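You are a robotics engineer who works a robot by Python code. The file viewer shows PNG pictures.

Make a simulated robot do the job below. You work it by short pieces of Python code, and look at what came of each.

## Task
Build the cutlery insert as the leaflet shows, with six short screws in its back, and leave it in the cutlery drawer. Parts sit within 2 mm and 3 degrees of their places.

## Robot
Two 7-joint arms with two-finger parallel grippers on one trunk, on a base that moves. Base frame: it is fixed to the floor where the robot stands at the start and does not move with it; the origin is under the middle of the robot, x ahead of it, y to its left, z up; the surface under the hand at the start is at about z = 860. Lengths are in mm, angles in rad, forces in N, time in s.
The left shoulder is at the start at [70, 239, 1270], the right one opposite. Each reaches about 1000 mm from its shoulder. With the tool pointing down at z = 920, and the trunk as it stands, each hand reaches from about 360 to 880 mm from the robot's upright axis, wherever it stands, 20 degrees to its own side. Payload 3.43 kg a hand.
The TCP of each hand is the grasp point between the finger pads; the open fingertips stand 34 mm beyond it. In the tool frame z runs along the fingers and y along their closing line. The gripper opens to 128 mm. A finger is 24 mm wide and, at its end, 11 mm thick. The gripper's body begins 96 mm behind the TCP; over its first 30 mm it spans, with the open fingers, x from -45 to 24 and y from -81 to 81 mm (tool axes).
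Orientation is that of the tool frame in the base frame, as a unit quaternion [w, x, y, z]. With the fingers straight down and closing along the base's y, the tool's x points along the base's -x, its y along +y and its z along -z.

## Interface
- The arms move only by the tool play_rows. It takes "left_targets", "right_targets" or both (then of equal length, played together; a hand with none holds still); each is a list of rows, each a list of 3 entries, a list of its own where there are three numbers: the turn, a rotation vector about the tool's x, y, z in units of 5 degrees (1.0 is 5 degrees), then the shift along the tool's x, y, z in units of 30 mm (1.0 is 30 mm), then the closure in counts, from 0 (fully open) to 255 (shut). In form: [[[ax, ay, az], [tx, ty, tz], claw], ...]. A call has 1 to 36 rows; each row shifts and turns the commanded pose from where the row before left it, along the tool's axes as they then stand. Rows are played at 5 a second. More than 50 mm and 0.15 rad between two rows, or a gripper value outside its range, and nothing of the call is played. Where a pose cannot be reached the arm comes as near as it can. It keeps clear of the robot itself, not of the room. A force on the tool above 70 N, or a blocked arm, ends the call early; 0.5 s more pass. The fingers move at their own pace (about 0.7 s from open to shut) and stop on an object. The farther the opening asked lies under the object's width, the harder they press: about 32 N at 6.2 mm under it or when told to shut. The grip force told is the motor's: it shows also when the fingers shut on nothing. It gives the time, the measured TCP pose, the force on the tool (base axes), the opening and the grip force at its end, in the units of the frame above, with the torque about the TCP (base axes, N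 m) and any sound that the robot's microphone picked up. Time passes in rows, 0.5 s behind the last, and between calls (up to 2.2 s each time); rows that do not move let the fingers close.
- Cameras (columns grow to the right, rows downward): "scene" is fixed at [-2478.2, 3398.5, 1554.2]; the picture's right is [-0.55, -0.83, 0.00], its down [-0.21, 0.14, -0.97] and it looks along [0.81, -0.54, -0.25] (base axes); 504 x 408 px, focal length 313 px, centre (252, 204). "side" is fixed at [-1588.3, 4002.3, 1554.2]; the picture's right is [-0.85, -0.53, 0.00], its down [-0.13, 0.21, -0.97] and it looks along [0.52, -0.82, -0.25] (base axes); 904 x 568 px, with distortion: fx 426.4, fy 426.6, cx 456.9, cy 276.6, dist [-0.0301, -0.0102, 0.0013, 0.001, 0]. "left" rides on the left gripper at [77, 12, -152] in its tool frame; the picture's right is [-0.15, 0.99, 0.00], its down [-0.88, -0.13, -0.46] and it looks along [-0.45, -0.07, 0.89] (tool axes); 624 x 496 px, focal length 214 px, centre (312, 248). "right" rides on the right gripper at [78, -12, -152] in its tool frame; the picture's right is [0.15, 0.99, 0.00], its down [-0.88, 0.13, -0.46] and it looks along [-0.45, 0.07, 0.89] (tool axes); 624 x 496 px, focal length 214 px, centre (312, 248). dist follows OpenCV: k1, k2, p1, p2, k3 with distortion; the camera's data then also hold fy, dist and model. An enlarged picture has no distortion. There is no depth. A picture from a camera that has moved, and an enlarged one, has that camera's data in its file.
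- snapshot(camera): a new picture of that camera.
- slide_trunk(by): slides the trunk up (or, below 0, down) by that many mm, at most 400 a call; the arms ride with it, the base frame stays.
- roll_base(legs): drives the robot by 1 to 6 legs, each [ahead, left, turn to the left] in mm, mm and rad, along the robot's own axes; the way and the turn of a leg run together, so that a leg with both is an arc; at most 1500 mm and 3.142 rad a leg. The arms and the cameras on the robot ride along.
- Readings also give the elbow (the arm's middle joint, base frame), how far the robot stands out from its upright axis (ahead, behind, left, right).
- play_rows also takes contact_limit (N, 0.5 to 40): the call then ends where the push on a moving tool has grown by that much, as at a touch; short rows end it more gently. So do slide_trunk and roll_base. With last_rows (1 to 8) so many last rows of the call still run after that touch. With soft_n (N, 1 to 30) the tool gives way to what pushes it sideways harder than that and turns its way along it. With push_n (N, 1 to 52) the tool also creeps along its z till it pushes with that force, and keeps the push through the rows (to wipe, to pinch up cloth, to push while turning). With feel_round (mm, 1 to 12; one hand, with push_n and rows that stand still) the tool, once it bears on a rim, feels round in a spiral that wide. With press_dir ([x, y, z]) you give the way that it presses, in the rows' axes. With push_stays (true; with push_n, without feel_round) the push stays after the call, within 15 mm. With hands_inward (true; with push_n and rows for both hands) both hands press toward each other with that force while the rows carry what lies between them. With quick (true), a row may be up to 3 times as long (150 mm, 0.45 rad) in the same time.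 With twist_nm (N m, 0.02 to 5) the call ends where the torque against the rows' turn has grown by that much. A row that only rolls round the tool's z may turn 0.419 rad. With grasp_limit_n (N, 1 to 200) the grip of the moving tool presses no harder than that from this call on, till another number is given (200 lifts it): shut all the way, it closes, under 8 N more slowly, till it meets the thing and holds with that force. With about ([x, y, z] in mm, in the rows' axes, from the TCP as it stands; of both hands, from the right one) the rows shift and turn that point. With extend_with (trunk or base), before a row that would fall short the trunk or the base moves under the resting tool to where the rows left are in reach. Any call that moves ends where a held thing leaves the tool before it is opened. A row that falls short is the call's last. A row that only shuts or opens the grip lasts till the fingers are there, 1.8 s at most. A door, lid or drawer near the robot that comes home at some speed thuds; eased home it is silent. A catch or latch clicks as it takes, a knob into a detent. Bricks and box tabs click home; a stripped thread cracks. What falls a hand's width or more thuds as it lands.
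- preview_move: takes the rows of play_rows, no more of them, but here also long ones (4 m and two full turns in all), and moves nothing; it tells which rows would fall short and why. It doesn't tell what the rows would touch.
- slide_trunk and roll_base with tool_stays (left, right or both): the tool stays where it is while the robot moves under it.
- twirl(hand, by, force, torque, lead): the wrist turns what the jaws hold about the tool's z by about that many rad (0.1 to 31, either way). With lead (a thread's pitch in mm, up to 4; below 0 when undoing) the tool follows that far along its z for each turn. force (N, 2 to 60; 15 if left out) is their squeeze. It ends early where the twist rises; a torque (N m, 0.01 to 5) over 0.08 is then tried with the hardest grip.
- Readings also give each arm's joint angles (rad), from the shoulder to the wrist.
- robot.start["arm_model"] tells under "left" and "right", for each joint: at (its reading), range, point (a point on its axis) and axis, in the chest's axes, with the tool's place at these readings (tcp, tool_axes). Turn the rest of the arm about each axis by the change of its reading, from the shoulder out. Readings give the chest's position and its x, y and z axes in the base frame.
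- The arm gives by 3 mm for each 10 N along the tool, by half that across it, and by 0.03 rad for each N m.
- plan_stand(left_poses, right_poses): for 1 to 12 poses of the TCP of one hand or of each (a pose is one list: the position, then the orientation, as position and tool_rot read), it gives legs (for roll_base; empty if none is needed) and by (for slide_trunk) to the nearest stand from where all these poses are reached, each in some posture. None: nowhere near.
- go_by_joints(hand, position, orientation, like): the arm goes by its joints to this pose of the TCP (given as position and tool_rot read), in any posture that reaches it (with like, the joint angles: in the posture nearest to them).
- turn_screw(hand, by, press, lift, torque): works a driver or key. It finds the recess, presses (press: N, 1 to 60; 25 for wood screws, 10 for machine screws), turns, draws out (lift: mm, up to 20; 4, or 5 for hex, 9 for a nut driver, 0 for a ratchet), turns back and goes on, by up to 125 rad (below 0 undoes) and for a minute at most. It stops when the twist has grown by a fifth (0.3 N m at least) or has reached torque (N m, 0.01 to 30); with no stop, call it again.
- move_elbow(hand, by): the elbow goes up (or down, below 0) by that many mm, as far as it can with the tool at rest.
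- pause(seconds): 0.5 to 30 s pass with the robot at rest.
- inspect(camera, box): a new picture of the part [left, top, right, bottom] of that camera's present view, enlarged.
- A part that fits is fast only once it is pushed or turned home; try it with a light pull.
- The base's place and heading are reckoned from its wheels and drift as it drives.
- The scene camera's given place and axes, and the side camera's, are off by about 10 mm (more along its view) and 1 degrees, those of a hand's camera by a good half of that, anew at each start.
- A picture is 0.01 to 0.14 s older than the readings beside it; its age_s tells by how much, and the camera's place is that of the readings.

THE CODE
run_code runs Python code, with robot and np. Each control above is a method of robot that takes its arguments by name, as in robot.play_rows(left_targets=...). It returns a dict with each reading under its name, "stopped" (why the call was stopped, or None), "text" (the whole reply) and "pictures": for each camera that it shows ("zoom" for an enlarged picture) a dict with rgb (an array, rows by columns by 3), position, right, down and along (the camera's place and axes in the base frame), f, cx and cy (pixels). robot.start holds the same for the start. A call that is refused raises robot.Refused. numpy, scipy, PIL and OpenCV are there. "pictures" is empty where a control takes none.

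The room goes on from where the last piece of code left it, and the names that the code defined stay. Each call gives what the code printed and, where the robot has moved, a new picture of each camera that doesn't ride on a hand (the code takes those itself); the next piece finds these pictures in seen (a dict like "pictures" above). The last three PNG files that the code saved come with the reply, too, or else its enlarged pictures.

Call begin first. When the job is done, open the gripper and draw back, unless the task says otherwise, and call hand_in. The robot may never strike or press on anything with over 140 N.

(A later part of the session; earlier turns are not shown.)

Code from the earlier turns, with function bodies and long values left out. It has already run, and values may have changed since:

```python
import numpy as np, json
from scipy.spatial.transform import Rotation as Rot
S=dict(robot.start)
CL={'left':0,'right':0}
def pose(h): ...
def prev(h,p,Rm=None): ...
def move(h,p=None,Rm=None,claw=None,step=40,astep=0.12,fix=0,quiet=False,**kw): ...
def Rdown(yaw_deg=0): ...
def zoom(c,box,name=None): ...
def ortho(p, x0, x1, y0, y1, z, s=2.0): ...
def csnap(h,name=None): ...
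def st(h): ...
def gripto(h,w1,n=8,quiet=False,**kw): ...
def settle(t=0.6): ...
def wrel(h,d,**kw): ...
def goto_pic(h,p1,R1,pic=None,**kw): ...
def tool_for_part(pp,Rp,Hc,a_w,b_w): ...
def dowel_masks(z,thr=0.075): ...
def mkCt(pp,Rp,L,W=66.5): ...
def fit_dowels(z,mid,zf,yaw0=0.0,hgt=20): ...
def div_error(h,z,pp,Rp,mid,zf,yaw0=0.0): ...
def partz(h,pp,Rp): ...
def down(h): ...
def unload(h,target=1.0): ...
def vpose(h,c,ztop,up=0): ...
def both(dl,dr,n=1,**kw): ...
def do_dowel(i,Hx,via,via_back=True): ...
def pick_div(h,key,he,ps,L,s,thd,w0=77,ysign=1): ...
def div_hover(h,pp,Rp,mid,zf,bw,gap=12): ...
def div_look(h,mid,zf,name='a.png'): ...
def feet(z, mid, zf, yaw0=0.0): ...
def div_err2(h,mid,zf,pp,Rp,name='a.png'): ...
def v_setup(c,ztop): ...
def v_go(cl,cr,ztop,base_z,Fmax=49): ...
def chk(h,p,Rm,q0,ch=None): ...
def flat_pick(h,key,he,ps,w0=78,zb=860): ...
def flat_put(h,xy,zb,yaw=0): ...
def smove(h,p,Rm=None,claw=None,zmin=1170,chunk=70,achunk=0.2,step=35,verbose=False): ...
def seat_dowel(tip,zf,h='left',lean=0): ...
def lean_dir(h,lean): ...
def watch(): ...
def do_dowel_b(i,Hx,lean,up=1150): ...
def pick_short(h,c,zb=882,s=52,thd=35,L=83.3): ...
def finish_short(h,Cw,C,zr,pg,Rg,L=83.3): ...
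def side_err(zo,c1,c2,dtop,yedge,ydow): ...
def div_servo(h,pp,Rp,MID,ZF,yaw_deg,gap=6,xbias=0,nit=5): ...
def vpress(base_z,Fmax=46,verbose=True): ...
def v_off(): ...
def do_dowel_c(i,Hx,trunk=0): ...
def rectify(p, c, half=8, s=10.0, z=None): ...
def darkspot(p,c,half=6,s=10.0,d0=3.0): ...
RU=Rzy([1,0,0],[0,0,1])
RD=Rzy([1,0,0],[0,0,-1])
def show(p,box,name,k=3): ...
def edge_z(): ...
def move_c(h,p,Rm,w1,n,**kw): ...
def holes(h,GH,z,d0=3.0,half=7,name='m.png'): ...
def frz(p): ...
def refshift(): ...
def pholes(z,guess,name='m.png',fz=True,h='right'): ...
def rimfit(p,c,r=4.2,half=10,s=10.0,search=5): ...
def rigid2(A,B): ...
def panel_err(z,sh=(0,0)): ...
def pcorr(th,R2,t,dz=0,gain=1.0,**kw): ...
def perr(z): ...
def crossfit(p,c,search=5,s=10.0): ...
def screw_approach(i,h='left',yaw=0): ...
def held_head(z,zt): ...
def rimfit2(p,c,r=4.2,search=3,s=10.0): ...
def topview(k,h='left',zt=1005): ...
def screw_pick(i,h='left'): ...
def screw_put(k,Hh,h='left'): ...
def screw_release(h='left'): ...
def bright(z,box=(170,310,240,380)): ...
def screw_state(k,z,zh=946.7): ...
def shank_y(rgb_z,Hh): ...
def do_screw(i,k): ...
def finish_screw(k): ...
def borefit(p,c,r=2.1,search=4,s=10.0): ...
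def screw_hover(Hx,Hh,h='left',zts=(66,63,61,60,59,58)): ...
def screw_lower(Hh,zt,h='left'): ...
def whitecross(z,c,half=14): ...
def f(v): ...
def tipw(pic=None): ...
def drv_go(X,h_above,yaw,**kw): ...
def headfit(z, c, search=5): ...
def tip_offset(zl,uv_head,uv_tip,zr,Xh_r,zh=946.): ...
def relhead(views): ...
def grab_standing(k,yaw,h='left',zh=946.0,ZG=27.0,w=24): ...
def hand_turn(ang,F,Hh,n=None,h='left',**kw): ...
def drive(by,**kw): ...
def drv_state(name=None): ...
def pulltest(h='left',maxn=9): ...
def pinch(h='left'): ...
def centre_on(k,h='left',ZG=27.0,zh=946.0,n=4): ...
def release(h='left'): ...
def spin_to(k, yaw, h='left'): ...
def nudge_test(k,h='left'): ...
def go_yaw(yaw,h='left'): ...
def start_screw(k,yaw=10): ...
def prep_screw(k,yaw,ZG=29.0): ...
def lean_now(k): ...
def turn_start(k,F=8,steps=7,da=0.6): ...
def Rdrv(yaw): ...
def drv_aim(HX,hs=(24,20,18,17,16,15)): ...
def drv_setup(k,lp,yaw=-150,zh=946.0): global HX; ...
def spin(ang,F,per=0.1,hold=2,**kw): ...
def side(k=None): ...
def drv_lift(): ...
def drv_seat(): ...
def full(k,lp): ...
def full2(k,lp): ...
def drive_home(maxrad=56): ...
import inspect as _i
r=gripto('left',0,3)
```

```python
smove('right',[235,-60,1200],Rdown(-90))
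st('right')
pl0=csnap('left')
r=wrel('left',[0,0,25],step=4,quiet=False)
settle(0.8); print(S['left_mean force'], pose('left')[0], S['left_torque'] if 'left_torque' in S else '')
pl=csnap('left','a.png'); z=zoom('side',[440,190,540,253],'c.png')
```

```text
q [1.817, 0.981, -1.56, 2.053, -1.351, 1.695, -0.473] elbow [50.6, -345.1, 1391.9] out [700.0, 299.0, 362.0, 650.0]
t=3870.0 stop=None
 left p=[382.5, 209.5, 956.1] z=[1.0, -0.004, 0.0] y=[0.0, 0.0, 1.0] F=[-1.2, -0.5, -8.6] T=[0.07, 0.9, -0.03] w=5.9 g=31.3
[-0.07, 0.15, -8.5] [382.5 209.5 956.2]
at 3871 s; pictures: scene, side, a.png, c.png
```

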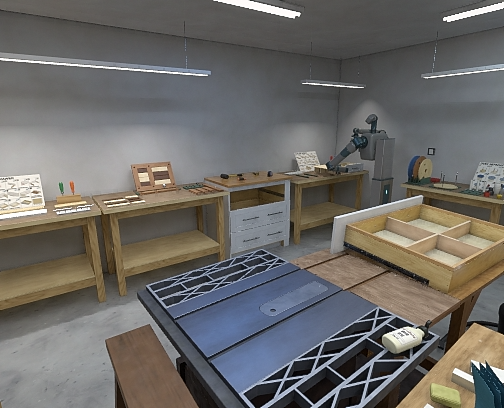

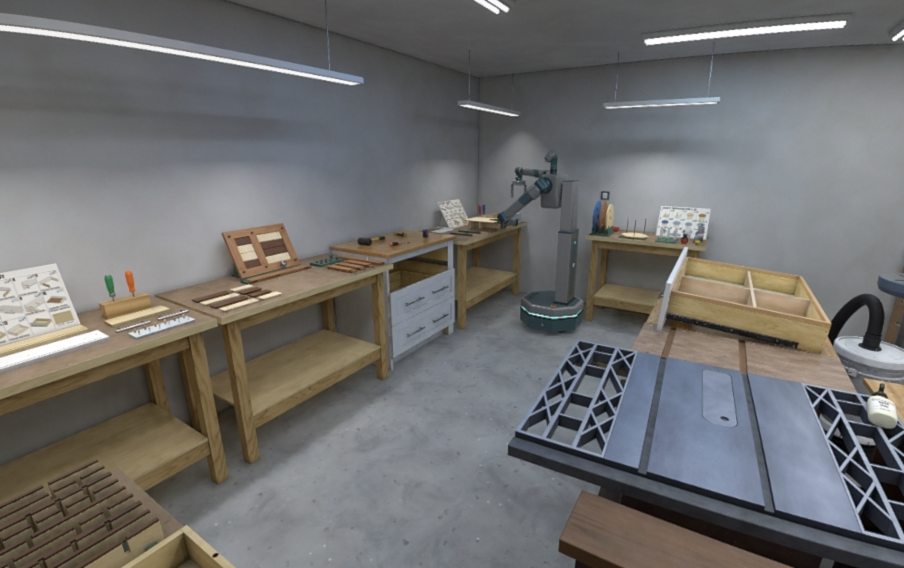

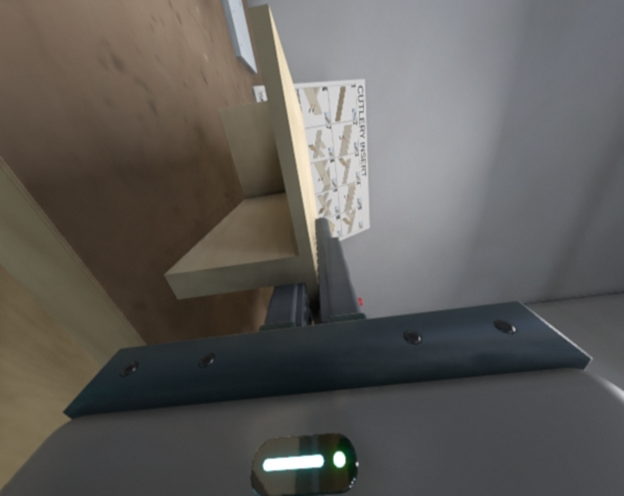

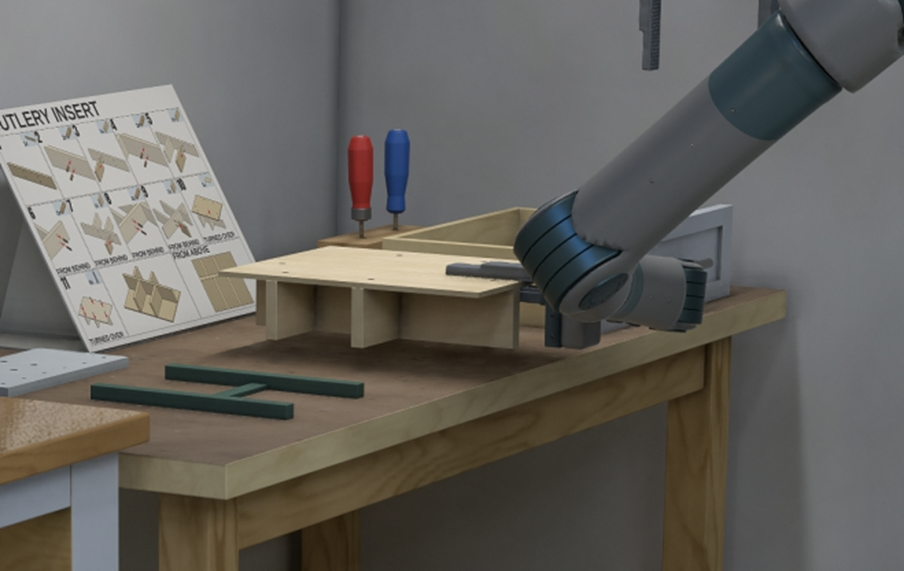

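```python
r=move('left',[360,230,1040],RU,step=12)
st('left')
print(prev('left',[330,400,1060],RU))
```

```text
t=3872.8 stop=None
 left p=[357.2, 228.3, 1040.0] z=[1.0, -0.005, 0.007] y=[-0.007, 0.001, 1.0] F=[-0.5, -0.2, -7.8] T=[0.09, 0.98, 0.0] w=5.9 g=31.8
  q [0.922, 0.295, -1.651, 1.901, -0.686, -1.628, 0.042] elbow [113.6, 570.6, 1073.2] out [678.0, 299.0, 393.0, 650.0]
every row is in reach
at 3873 s; pictures: scene, side
```

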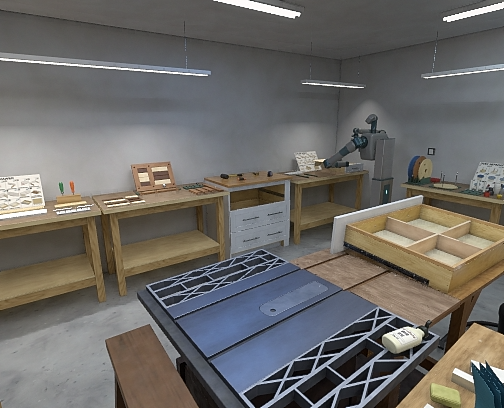

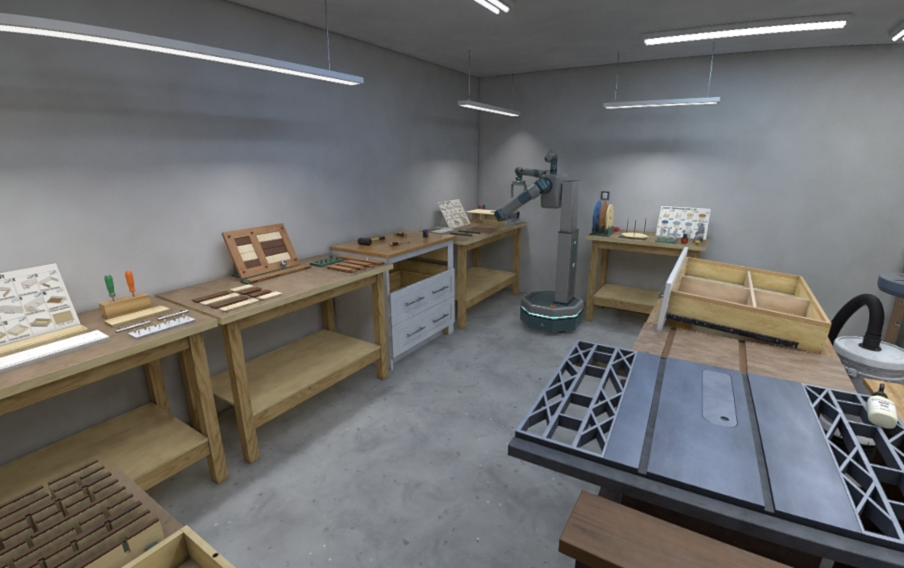

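```python
am=robot.start['arm_model']['left']
print([j['range'] for j in am['joints']] if 'joints' in am else am)
r=move('left',[335,400,1060],RU,step=15)
st('left')
rows=[[[0,0,180/5/18],[0,0,0],CL['left']] for i in range(18)]
print(robot.preview_move(left_targets=rows)['text'])
```

```text
{'at': [-0.62535, 2.20959, 0.59533, 2.11691, 1.95233, -1.20742, 0.8519], 'range': [[-1.15192, 2.96706], [-0.40143, 2.56563], [-2.56563, 2.56563], [0.03491, 2.51327], [-2.86234, 2.86234], [-2.00713, 2.00713], [-3.00197, 3.00197]], 'point': [[65.3, 162.0, 0.8], [65.3, 238.2, 0.8], [110.0, 341.3, 63.2], [244.7, 571.0, 205.0], [336.9, 512.0, 178.7], [478.5, 351.3, 98.1], [478.9, 351.3, 43.1]], 'axis': [[0.0, -1.0, -0.001], [0.8129, 0.0006, -0.5825], [-0.3473, -0.8023, -0.4855], [0.0686, 0.4946, -0.8664], [-0.6188, 0.7023, 0.3519], [-0.7518, -0.6593, -0.0062], [-0.0072, -0.0013, 1.0]], 'slides': [False, False, False, False, False, False, False], 'tcp': [480.2, 351.6, -137.9], 'tool_axes': [[-1.0, -0.0011, -0.0072], [-0.0011, 1.0, 0.0012], [0.0072, 0.0013, -1.0]]}
t=3875.6 stop=None
 left p=[332.5, 401.2, 1060.2] z=[1.0, 0.005, -0.003] y=[0.003, -0.003, 1.0] F=[-0.4, 0.1, -8.5] T=[0.05, 0.9, -0.02] w=5.9 g=32.3
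  q [0.932, 0.719, -1.663, 2.194, -0.7, -1.534, 0.115] elbow [55.1, 732.3, 1120.8] out [654.0, 299.0, 569.0, 649.0]
every row is in reach
at 3876 s; pictures: scene, side
```

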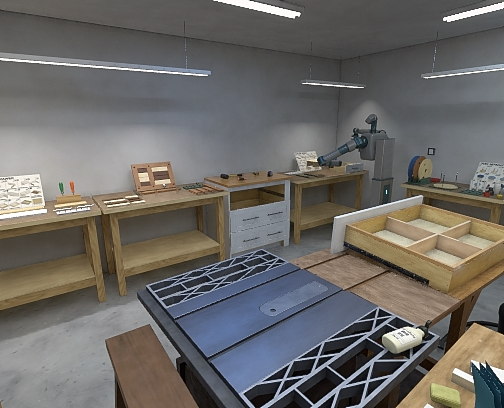

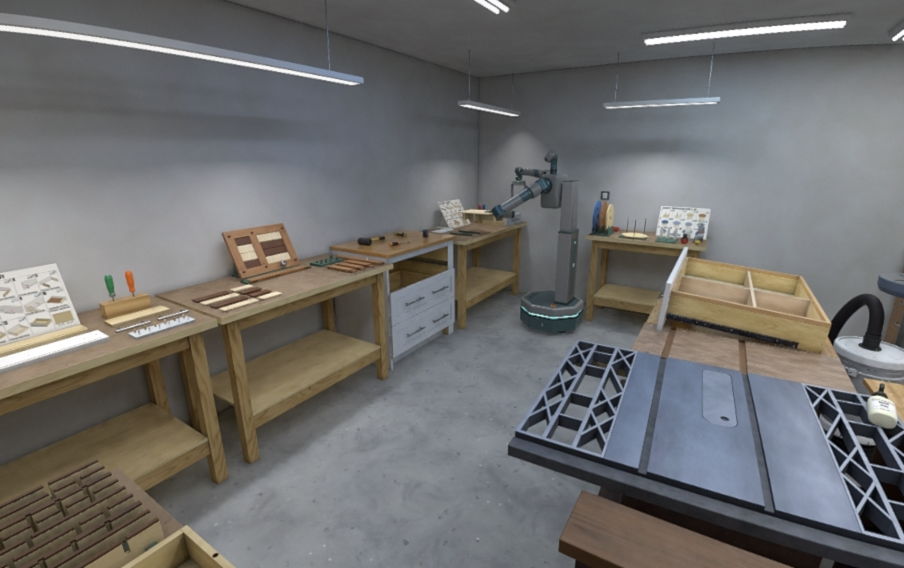

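```python
ref=csnap('left')
def rollto(deg,p=[335,400,1060]):
    Rm=RU@Rot.from_rotvec([0,0,np.radians(deg)]).as_matrix()
    r=move('left',p,Rm,astep=0.05,step=10)
    st('left'); return r
rollto(30); a=csnap('left')
rollto(60); b=csnap('left')
from PIL import Image
def strip(ps,name,box=(120,0,420,340),sc=1.3):
    ims=[Image.fromarray(p['rgb']).crop(box) for p in ps]
    W=sum(i.width for i in ims); o=Image.new('RGB',(W,ims[0].height)); x=0
    for i in ims: o.paste(i,(x,0)); x+=i.width
    o.resize((int(W*sc),int(o.height*sc))).save(name)
strip([ref,a,b],'a.png'); z=zoom('side',[440,180,540,243],'c.png')
```

```text
t=3878.3 stop=None
 left p=[337.7, 400.8, 1059.9] z=[1.0, -0.003, -0.002] y=[0.0, -0.492, 0.871] F=[-0.2, -0.3, -8.6] T=[-0.03, 0.91, 0.01] w=5.9 g=31.9
  q [1.035, 0.71, -1.791, 2.182, -0.675, -1.574, -0.316] elbow [72.2, 725.1, 1148.8] out [659.0, 299.0, 570.0, 649.0]
t=3880.9 stop=None
 left p=[335.7, 398.4, 1061.2] z=[1.0, -0.0, 0.004] y=[-0.002, -0.864, 0.504] F=[0.0, 0.0, -8.4] T=[-0.11, 0.91, 0.02] w=5.9 g=32.2
  q [1.152, 0.675, -1.943, 2.187, -0.644, -1.658, -0.756] elbow [95.7, 716.8, 1175.4] out [656.0, 299.0, 563.0, 649.0]
at 3881 s; pictures: scene, side, a.png, c.png
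```

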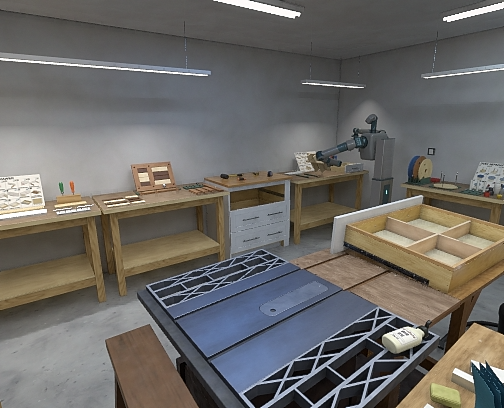

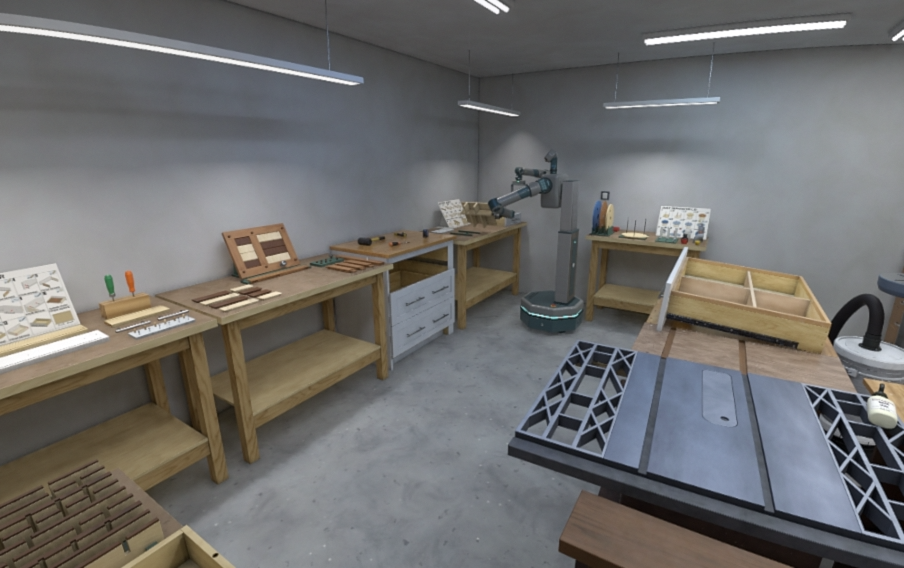

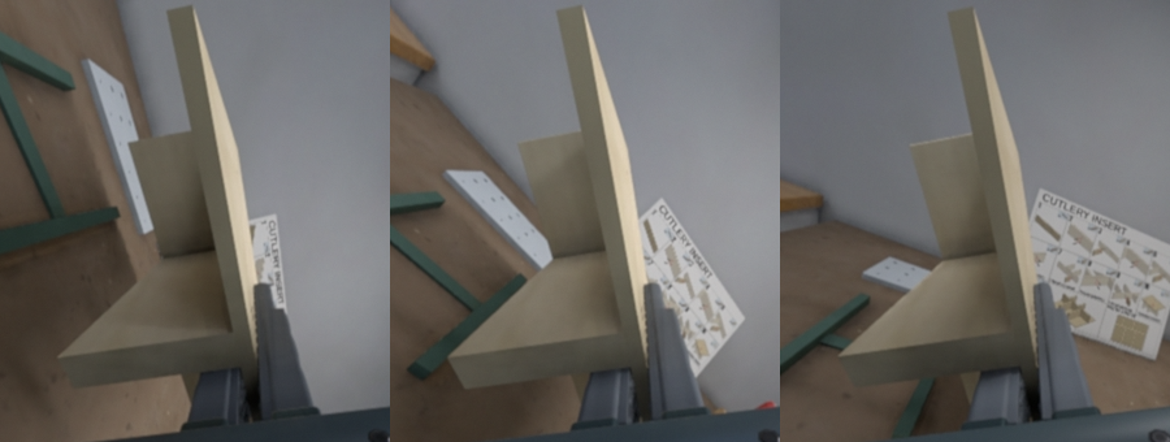

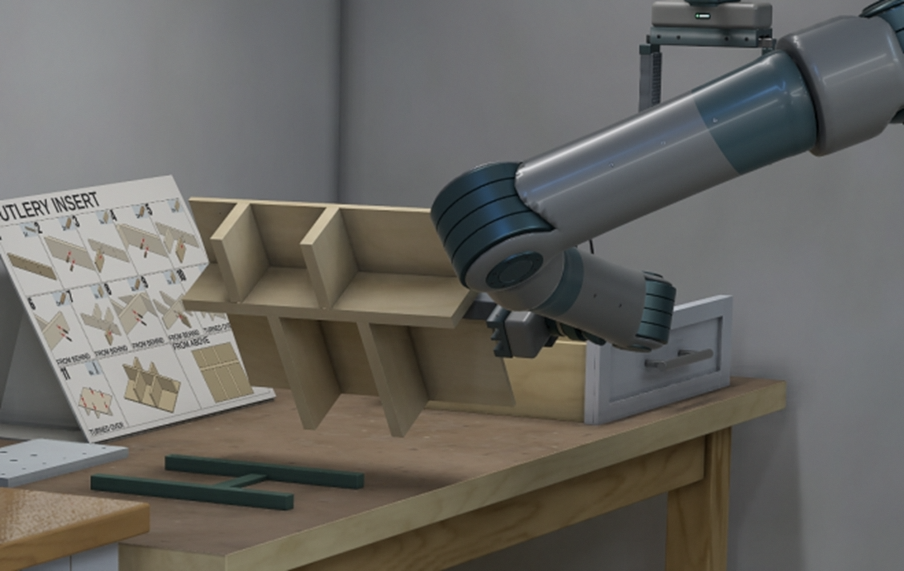

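```python
rollto(150); a=csnap('left')
strip([ref,b,a],'a.png'); z=zoom('side',[440,180,540,243],'c.png')
```

```text
t=3887.9 stop=None
 left p=[333.6, 401.3, 1059.8] z=[1.0, 0.007, -0.003] y=[0.001, -0.498, -0.867] F=[-0.8, 0.0, -8.3] T=[-0.15, 0.95, 0.04] w=5.9 g=32.1
  q [1.25, 0.644, -2.065, 2.192, -0.592, -1.723, -2.255] elbow [113.1, 709.3, 1200.6] out [656.0, 299.0, 555.0, 649.0]
at 3888 s; pictures: scene, side, a.png, c.png
```

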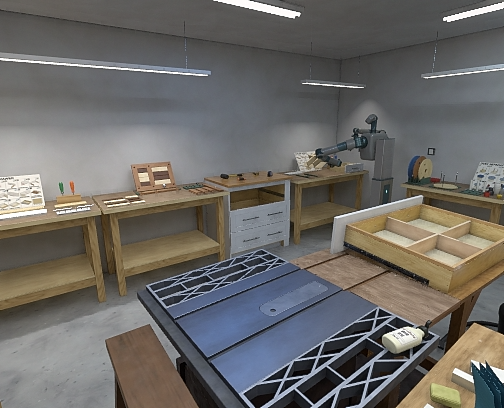

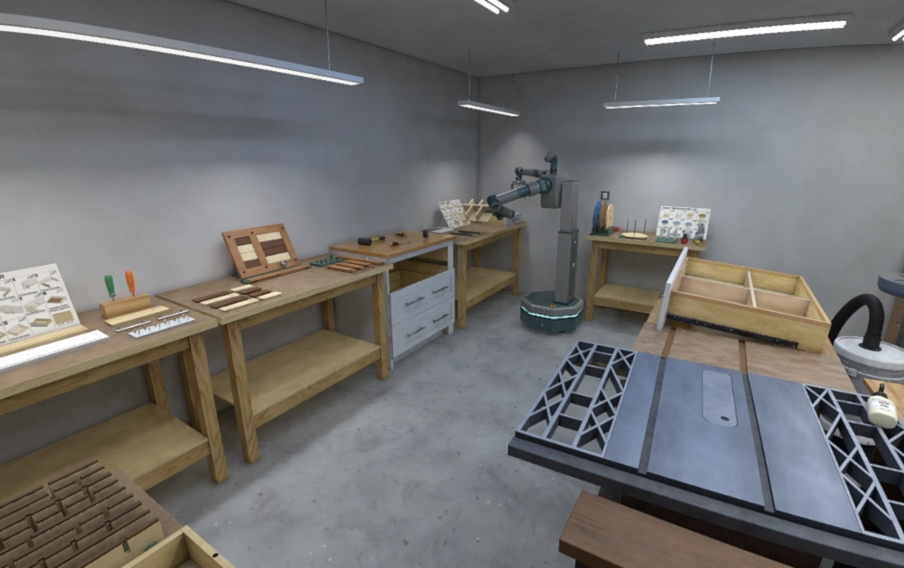

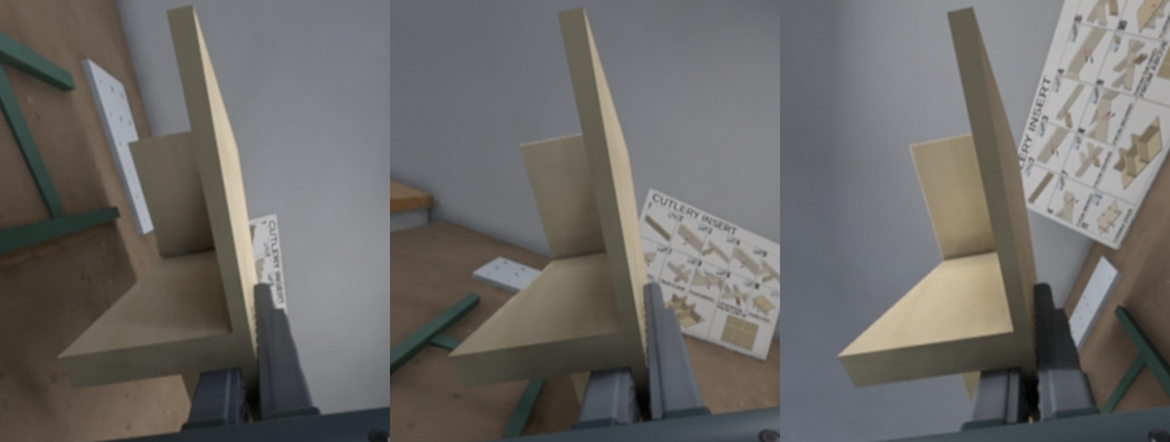

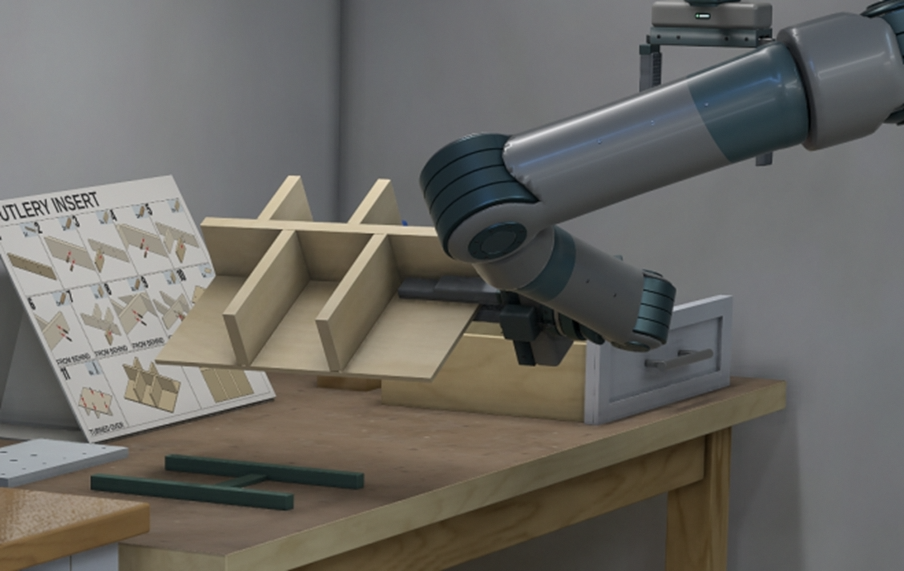

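```python
rollto(179.9); a=csnap('left')
strip([ref,b,a],'a.png'); z=zoom('side',[440,180,540,243],'c.png')
print(prev('left',[268,290,880],RD))
print(prev('left',[268,290,863],RD))
```

```text
t=3890.8 stop=None
 left p=[336.8, 400.6, 1060.4] z=[1.0, -0.006, 0.002] y=[0.002, -0.004, -1.0] F=[0.1, -0.3, -8.7] T=[-0.08, 0.91, 0.0] w=5.9 g=32.1
  q [1.347, 0.599, -2.201, 2.187, -0.553, -1.77, -2.669] elbow [134.7, 693.3, 1226.2] out [657.0, 299.0, 542.0, 649.0]
every row is in reach
every row is in reach
at 3891 s; pictures: scene, side, a.png, c.png
```

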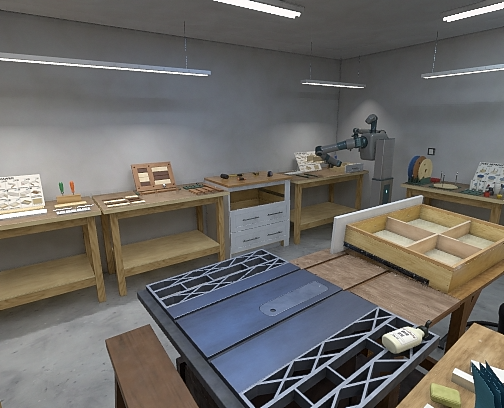

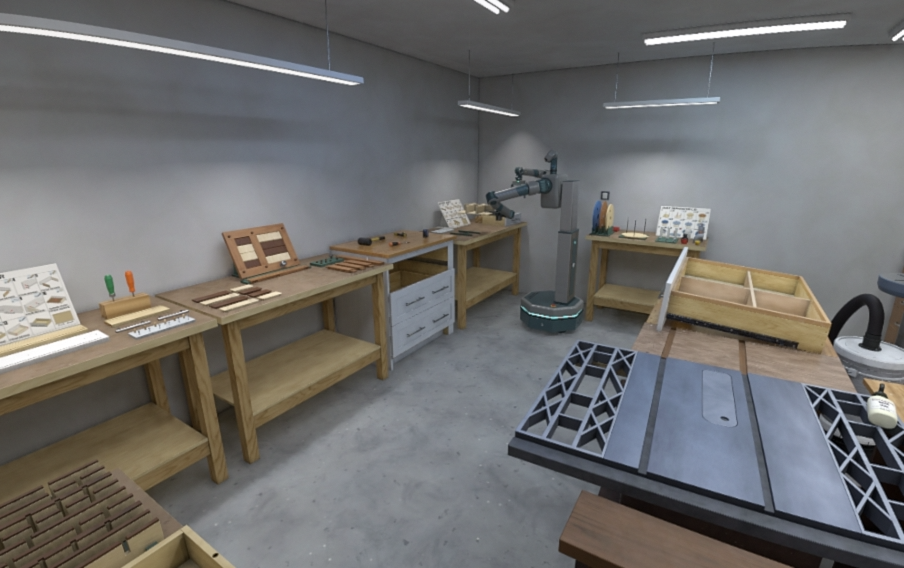

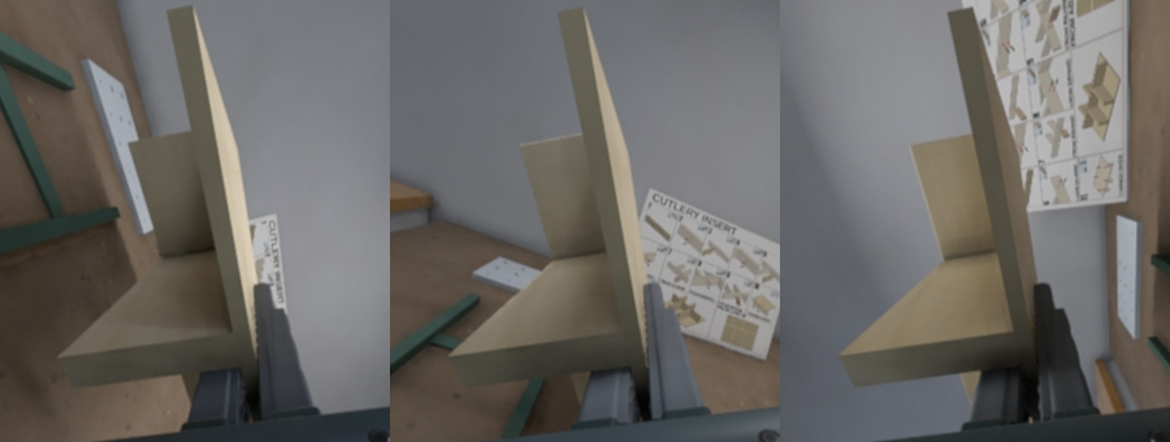

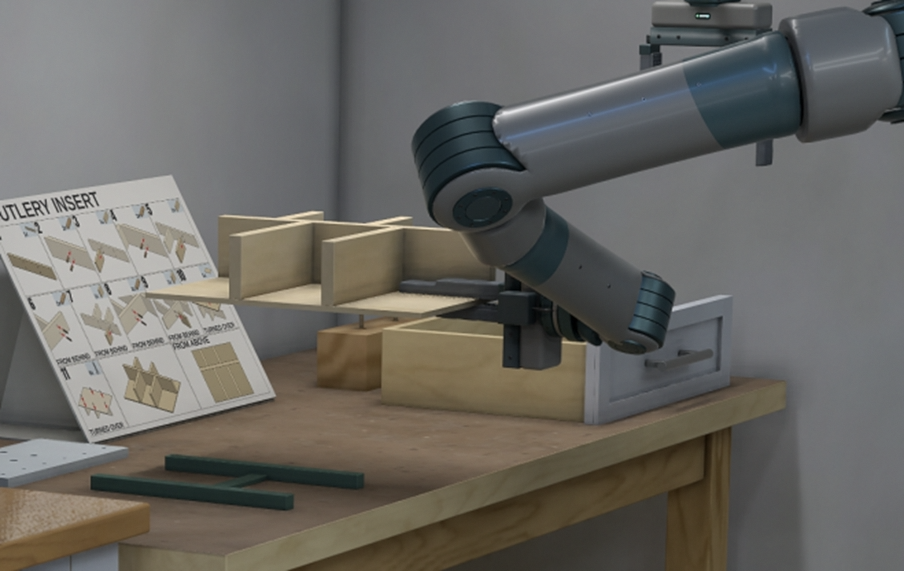

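```python
r=move('left',[300,330,980],RD,step=12); st('left')
r=move('left',[262,280,898],RD,step=10); st('left')
print(prev('right',[330,130,1130],Rdown(-90)))
a=csnap('left','a.png'); z=zoom('side',[440,190,540,253],'c.png')
```

```text
t=3893.4 stop=None
 left p=[299.5, 329.1, 977.9] z=[1.0, -0.001, -0.005] y=[-0.005, 0.003, -1.0] F=[0.4, -0.4, -8.1] T=[-0.06, 0.92, 0.02] w=5.9 g=32.0
  q [1.117, 0.41, -2.159, 2.025, -0.642, -1.874, -2.709] elbow [135.7, 621.9, 1138.7] out [620.0, 299.0, 464.0, 650.0]
t=3896.3 stop=None
 left p=[261.3, 280.1, 896.9] z=[1.0, 0.001, 0.001] y=[0.001, 0.001, -1.0] F=[-0.4, 0.2, -8.6] T=[-0.06, 0.9, 0.04] w=5.9 g=31.7
  q [0.874, 0.304, -2.08, 1.808, -0.785, -1.848, -2.737] elbow [90.9, 577.2, 1051.0] out [598.0, 299.0, 414.0, 650.0]
every row is in reach
at 3896 s; pictures: scene, side, a.png, c.png
```

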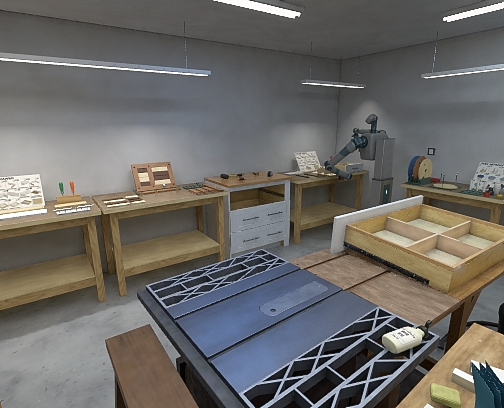

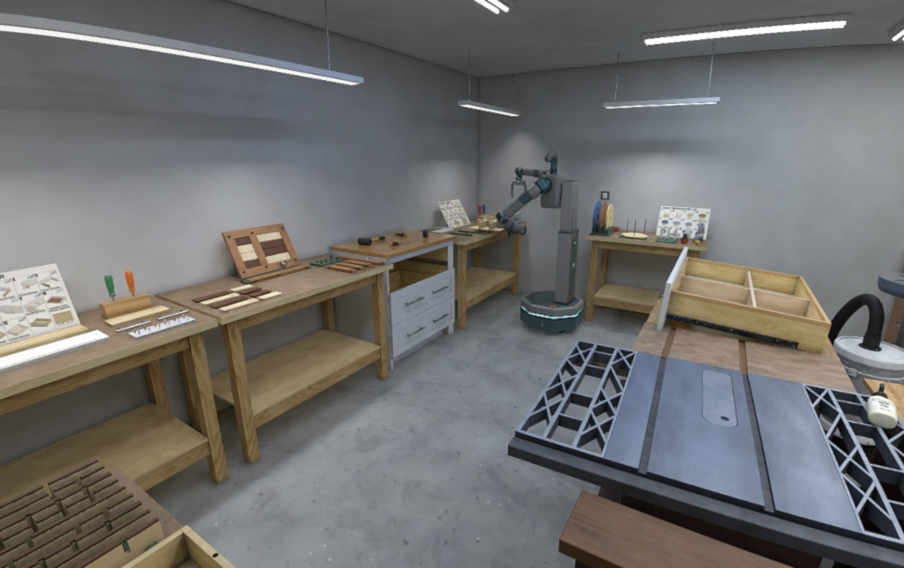

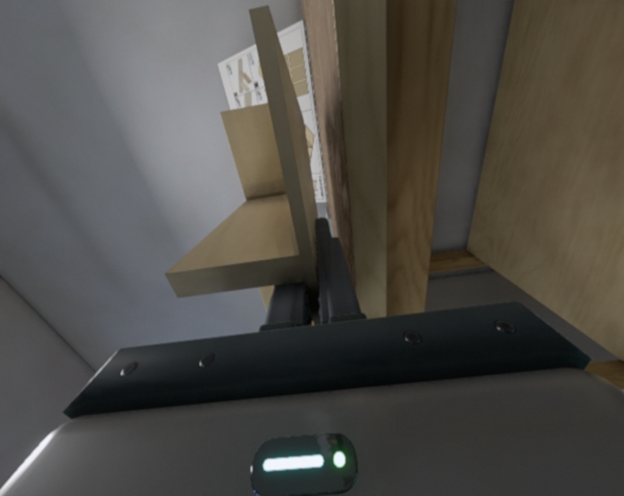

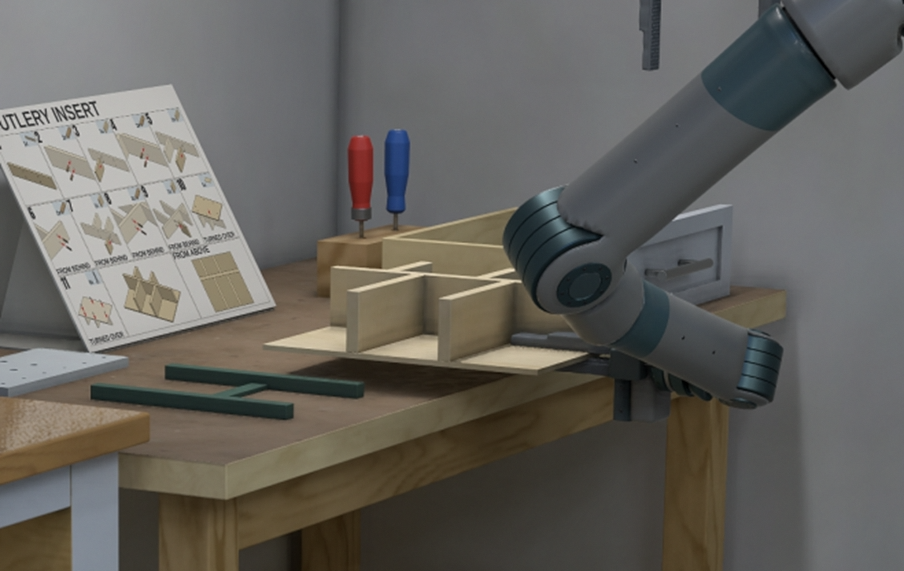

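```python
smove('right',[330,150,1130],Rdown(-90)); st('right')
pr=csnap('right','a.png')
o=ortho(pr,150,700,50,650,860,s=1.4)
print(type(o))
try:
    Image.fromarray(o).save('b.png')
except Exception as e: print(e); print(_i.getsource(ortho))
```

```text
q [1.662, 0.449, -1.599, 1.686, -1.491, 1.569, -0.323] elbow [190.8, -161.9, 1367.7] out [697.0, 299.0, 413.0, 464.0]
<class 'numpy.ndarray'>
at 3901 s; pictures: scene, side, a.png, b.png
```

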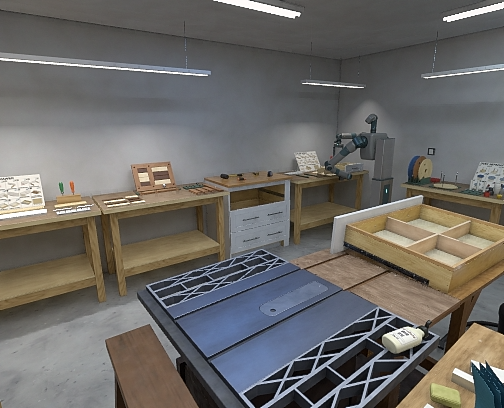

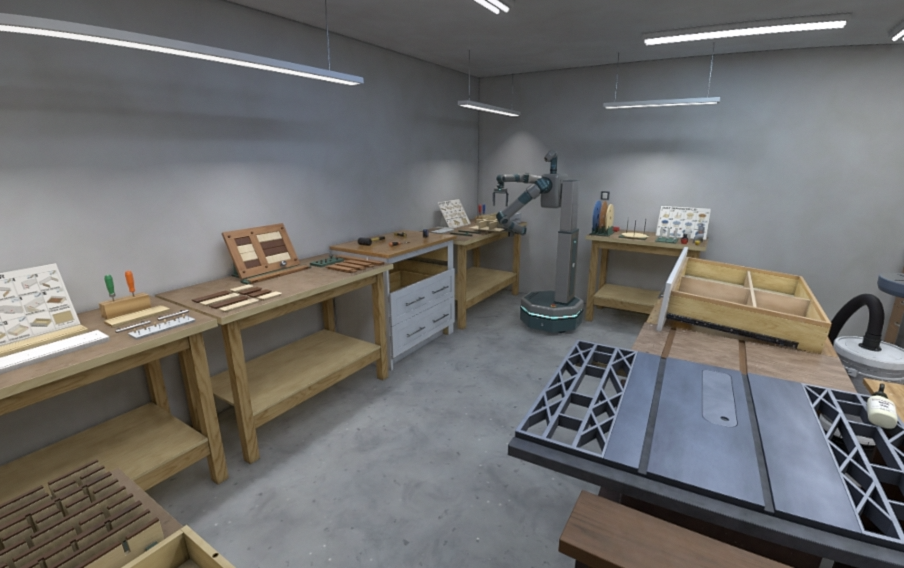

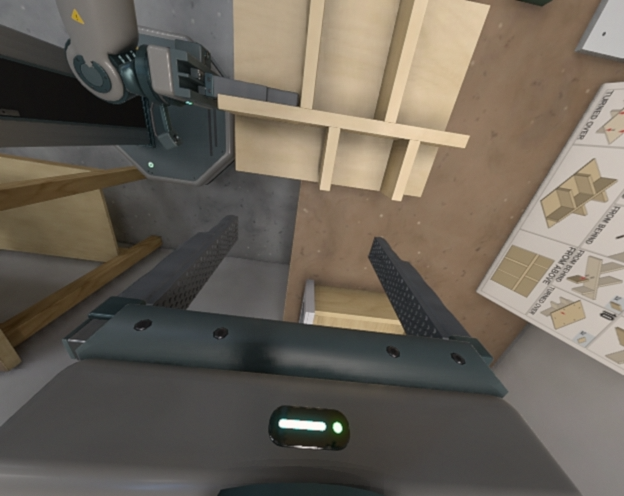

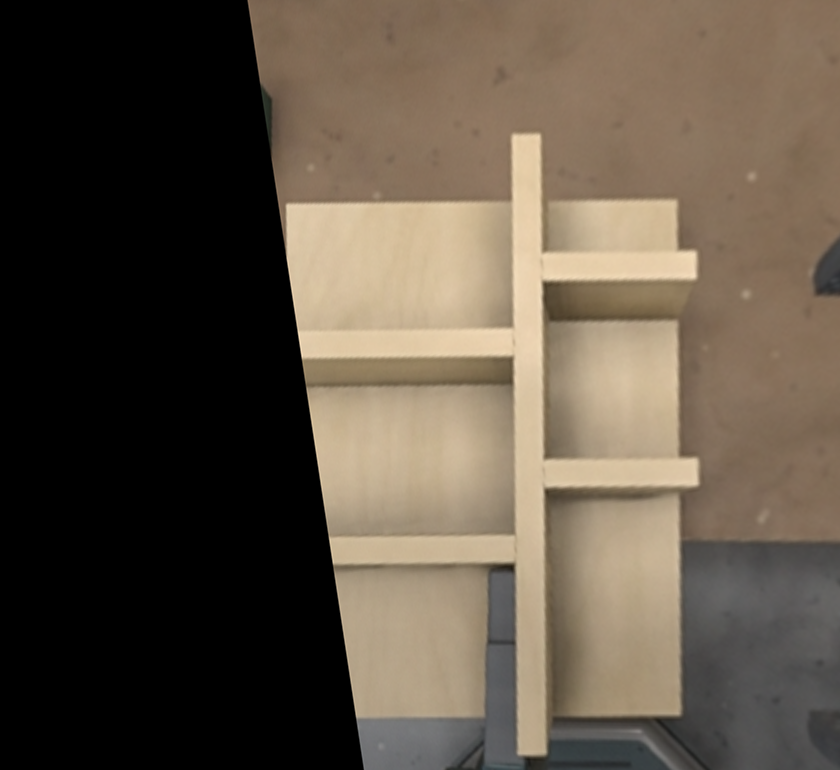

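```python
r=move('left',[270,280,875],RD,step=6)
r=wrel('left',[0,0,-16],contact_limit=2.5,step=1.0,quiet=False); print(r['stopped'])
settle(0.8); print(S['left_mean force'], pose('left')[0], S['left_torque'])
a=csnap('left','a.png')
```

```text
t=3902.8 stop=None
 left p=[268.9, 279.8, 875.4] z=[1.0, -0.006, -0.0] y=[0.0, 0.002, -1.0] F=[0.5, -0.5, -8.7] T=[-0.06, 0.92, -0.01] w=5.9 g=32.1
t=3906.4 stop=stopped in row 15 (left hand): the force on the tool changed by as much as was asked; the 
 left p=[270.5, 281.6, 862.8] z=[1.0, -0.004, 0.008] y=[0.008, -0.0, -1.0] F=[-0.6, -0.5, -1.8] T=[-0.15, 0.64, -0.05] w=5.9 g=32.0
stopped in row 15 (left hand): the force on the tool changed by as much as was asked; the commanded pose now lies on the row's line, as far along as the tool got
Traceback (most recent call last):
  File "code271", line 3, in <module>
    settle(0.8); print(S['left_mean force'], pose('left')[0], S['left_torque'])
                                                              ~^^^^^^^^^^^^^^^
KeyError: 'left_torque'
at 3907 s; pictures: scene, side
```

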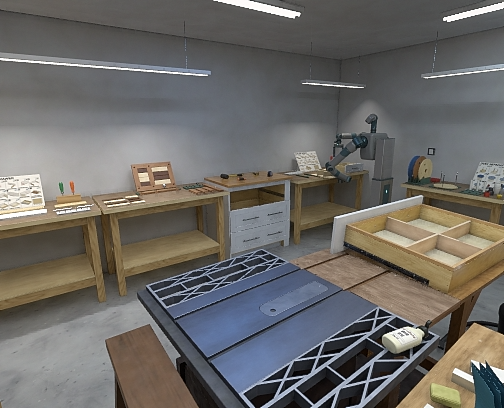

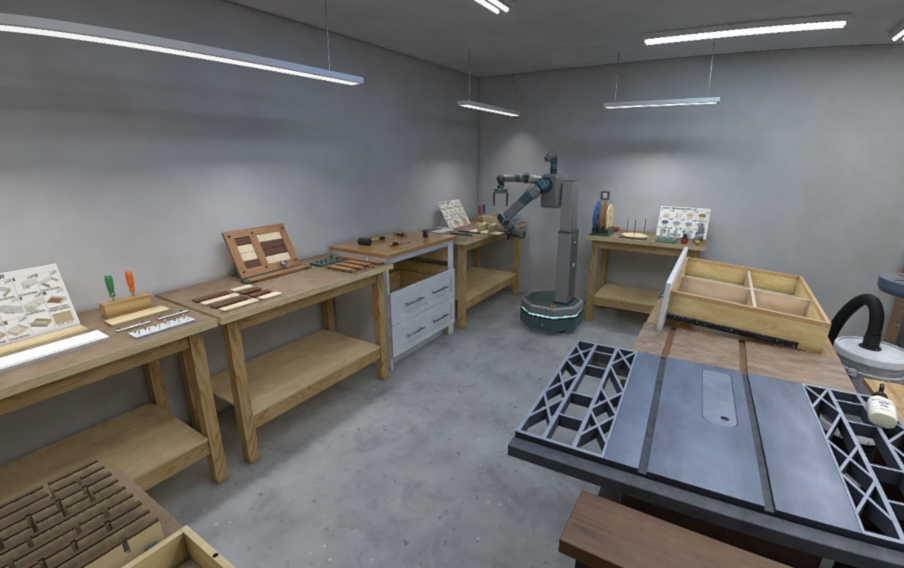

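```python
r=gripto('left',6,4); r=gripto('left',26,8)
settle(0.8); print(S['left_mean force'], pose('left')[0])
a=csnap('left','a.png')
st('left')
print(prev('left',pose('left')[0]+[-115,4,0],RD))
```

```text
t=3909.5 stop=None
 left p=[270.3, 281.6, 863.1] z=[1.0, -0.005, 0.001] y=[0.001, -0.003, -1.0] F=[0.6, -0.2, 0.9] T=[-0.01, 0.08, 0.01] w=6.1 g=0.3
 extra {'left_mean force': [-0.26, -0.33, -0.95], 'right_mean force': [-0.24, 0.0, 0.08]}
t=3911.6 stop=None
 left p=[269.7, 279.0, 861.8] z=[1.0, -0.004, 0.002] y=[0.002, -0.006, -1.0] F=[0.7, -0.3, -0.6] T=[0.01, -0.04, 0.0] w=26.5 g=0.0
 extra {'left_mean force': [-0.11, 0.17, 0.15], 'right_mean force': [0.01, 0.11, 0.1]}
[-0.05, -0.41, 0.16] [269.6 278.9 861.8]
  q [0.831, 0.286, -2.08, 1.681, -0.801, -1.784, -2.655] elbow [79.9, 567.9, 1039.9] out [697.0, 299.0, 411.0, 463.0]
every row is in reach
at 3912 s; pictures: scene, side, a.png
```

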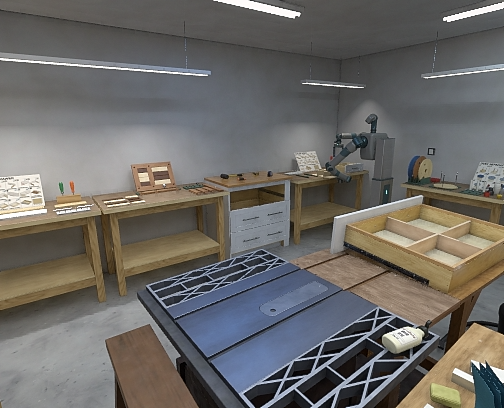

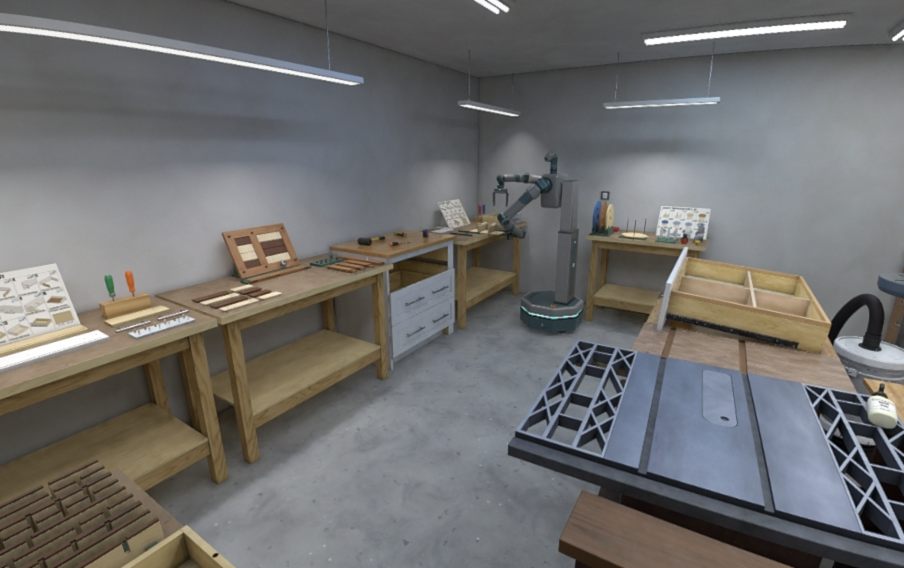

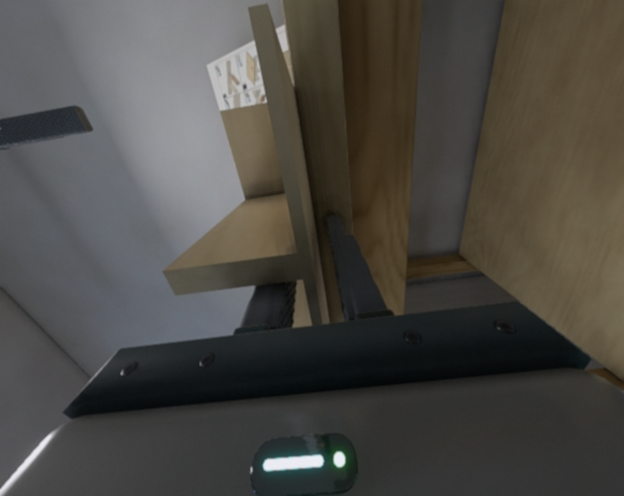

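```python
r=wrel('left',[0,12,1],step=3,contact_limit=3,quiet=False); print(r['stopped'])
assert not r['stopped']
p=pose('left')[0]
r=move('left',[155,p[1]+4,863],RD,step=5,contact_limit=3); print(r['stopped']); st('left')
a=csnap('left','a.png'); pr=csnap('right','b.png')
```

```text
t=3913.9 stop=None
 left p=[270.2, 292.6, 862.6] z=[1.0, -0.005, 0.001] y=[0.001, -0.007, -1.0] F=[1.3, -0.9, 0.1] T=[-0.02, 0.04, -0.03] w=26.5 g=0.0
None
t=3919.2 stop=None
 left p=[155.0, 295.4, 862.9] z=[1.0, 0.004, 0.004] y=[0.004, 0.004, -1.0] F=[0.2, -0.4, 0.0] T=[0.02, 0.0, 0.0] w=26.5 g=0.1
None
  q [0.557, 0.384, -1.95, 1.848, -1.112, -1.827, -2.88] elbow [-13.2, 606.8, 975.7] out [696.0, 299.0, 447.0, 463.0]
at 3919 s; pictures: scene, side, a.png, b.png
```

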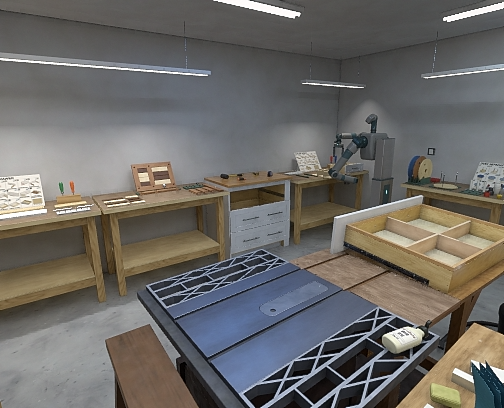

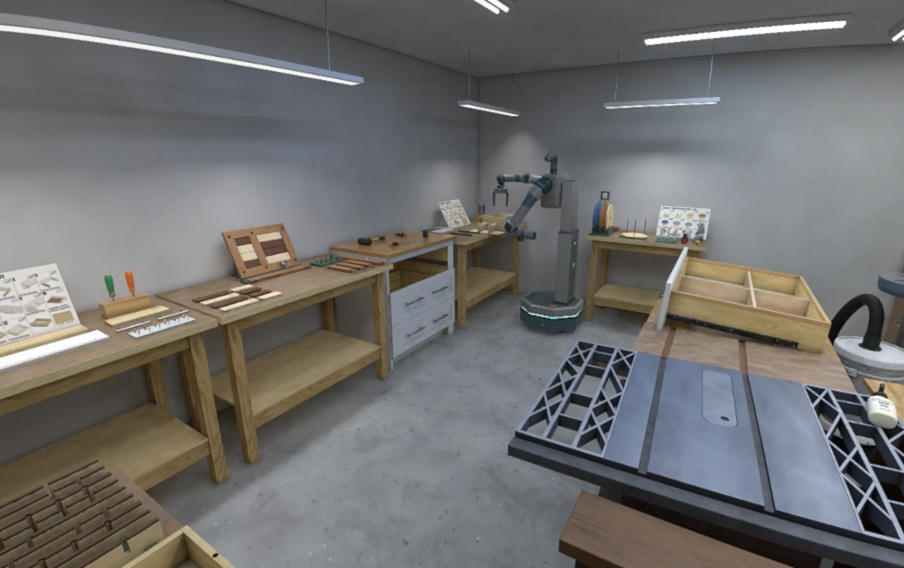

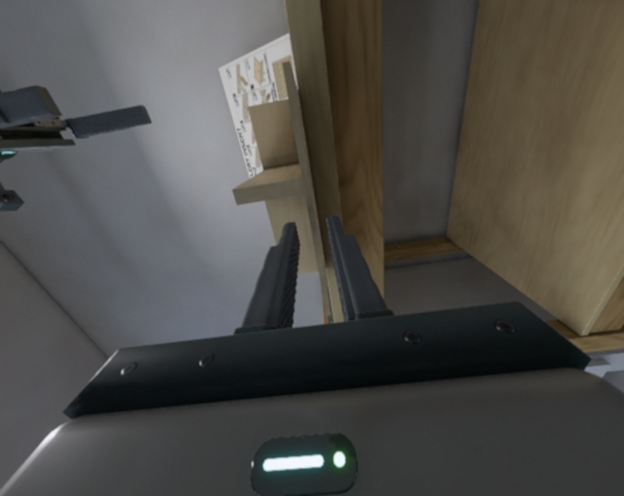

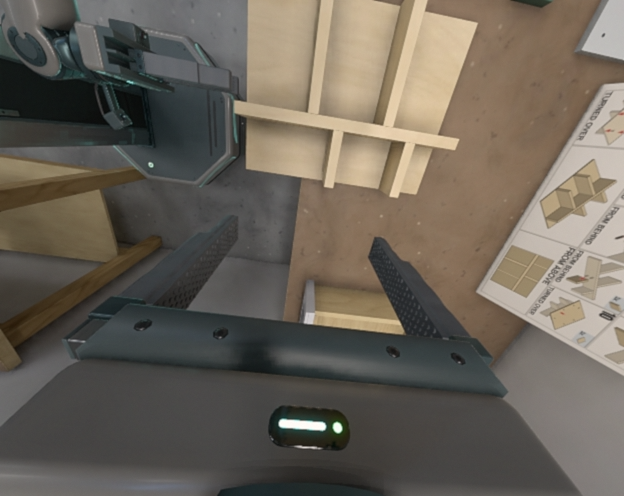

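```python
print(prev('left',[150,500,900],RD))
r=move('left',[150,500,900],RD,step=20); st('left')
print(prev('left',[220,540,1030],RD))
r=move('left',[220,540,1030],RD,step=25); st('left')
```

```text
every row is in reach
t=3921.9 stop=None
 left p=[147.5, 500.8, 900.7] z=[1.0, 0.0, 0.0] y=[0.0, 0.004, -1.0] F=[-0.3, -0.5, -0.2] T=[0.0, 0.01, -0.01] w=26.5 g=0.0
  q [0.635, 0.878, -2.03, 2.084, -1.211, -1.702, -2.663] elbow [-58.1, 783.1, 1088.6] out [697.0, 299.0, 632.0, 461.0]
every row is in reach
t=3924.6 stop=None
 left p=[223.3, 541.0, 1027.7] z=[1.0, -0.002, -0.006] y=[-0.006, -0.004, -1.0] F=[0.4, -0.9, -0.2] T=[0.01, 0.03, 0.02] w=26.5 g=0.1
  q [0.897, 1.096, -1.948, 2.337, -0.993, -1.506, -2.747] elbow [-58.9, 840.2, 1184.6] out [697.0, 299.0, 683.0, 461.0]
at 3925 s; pictures: scene, side
```

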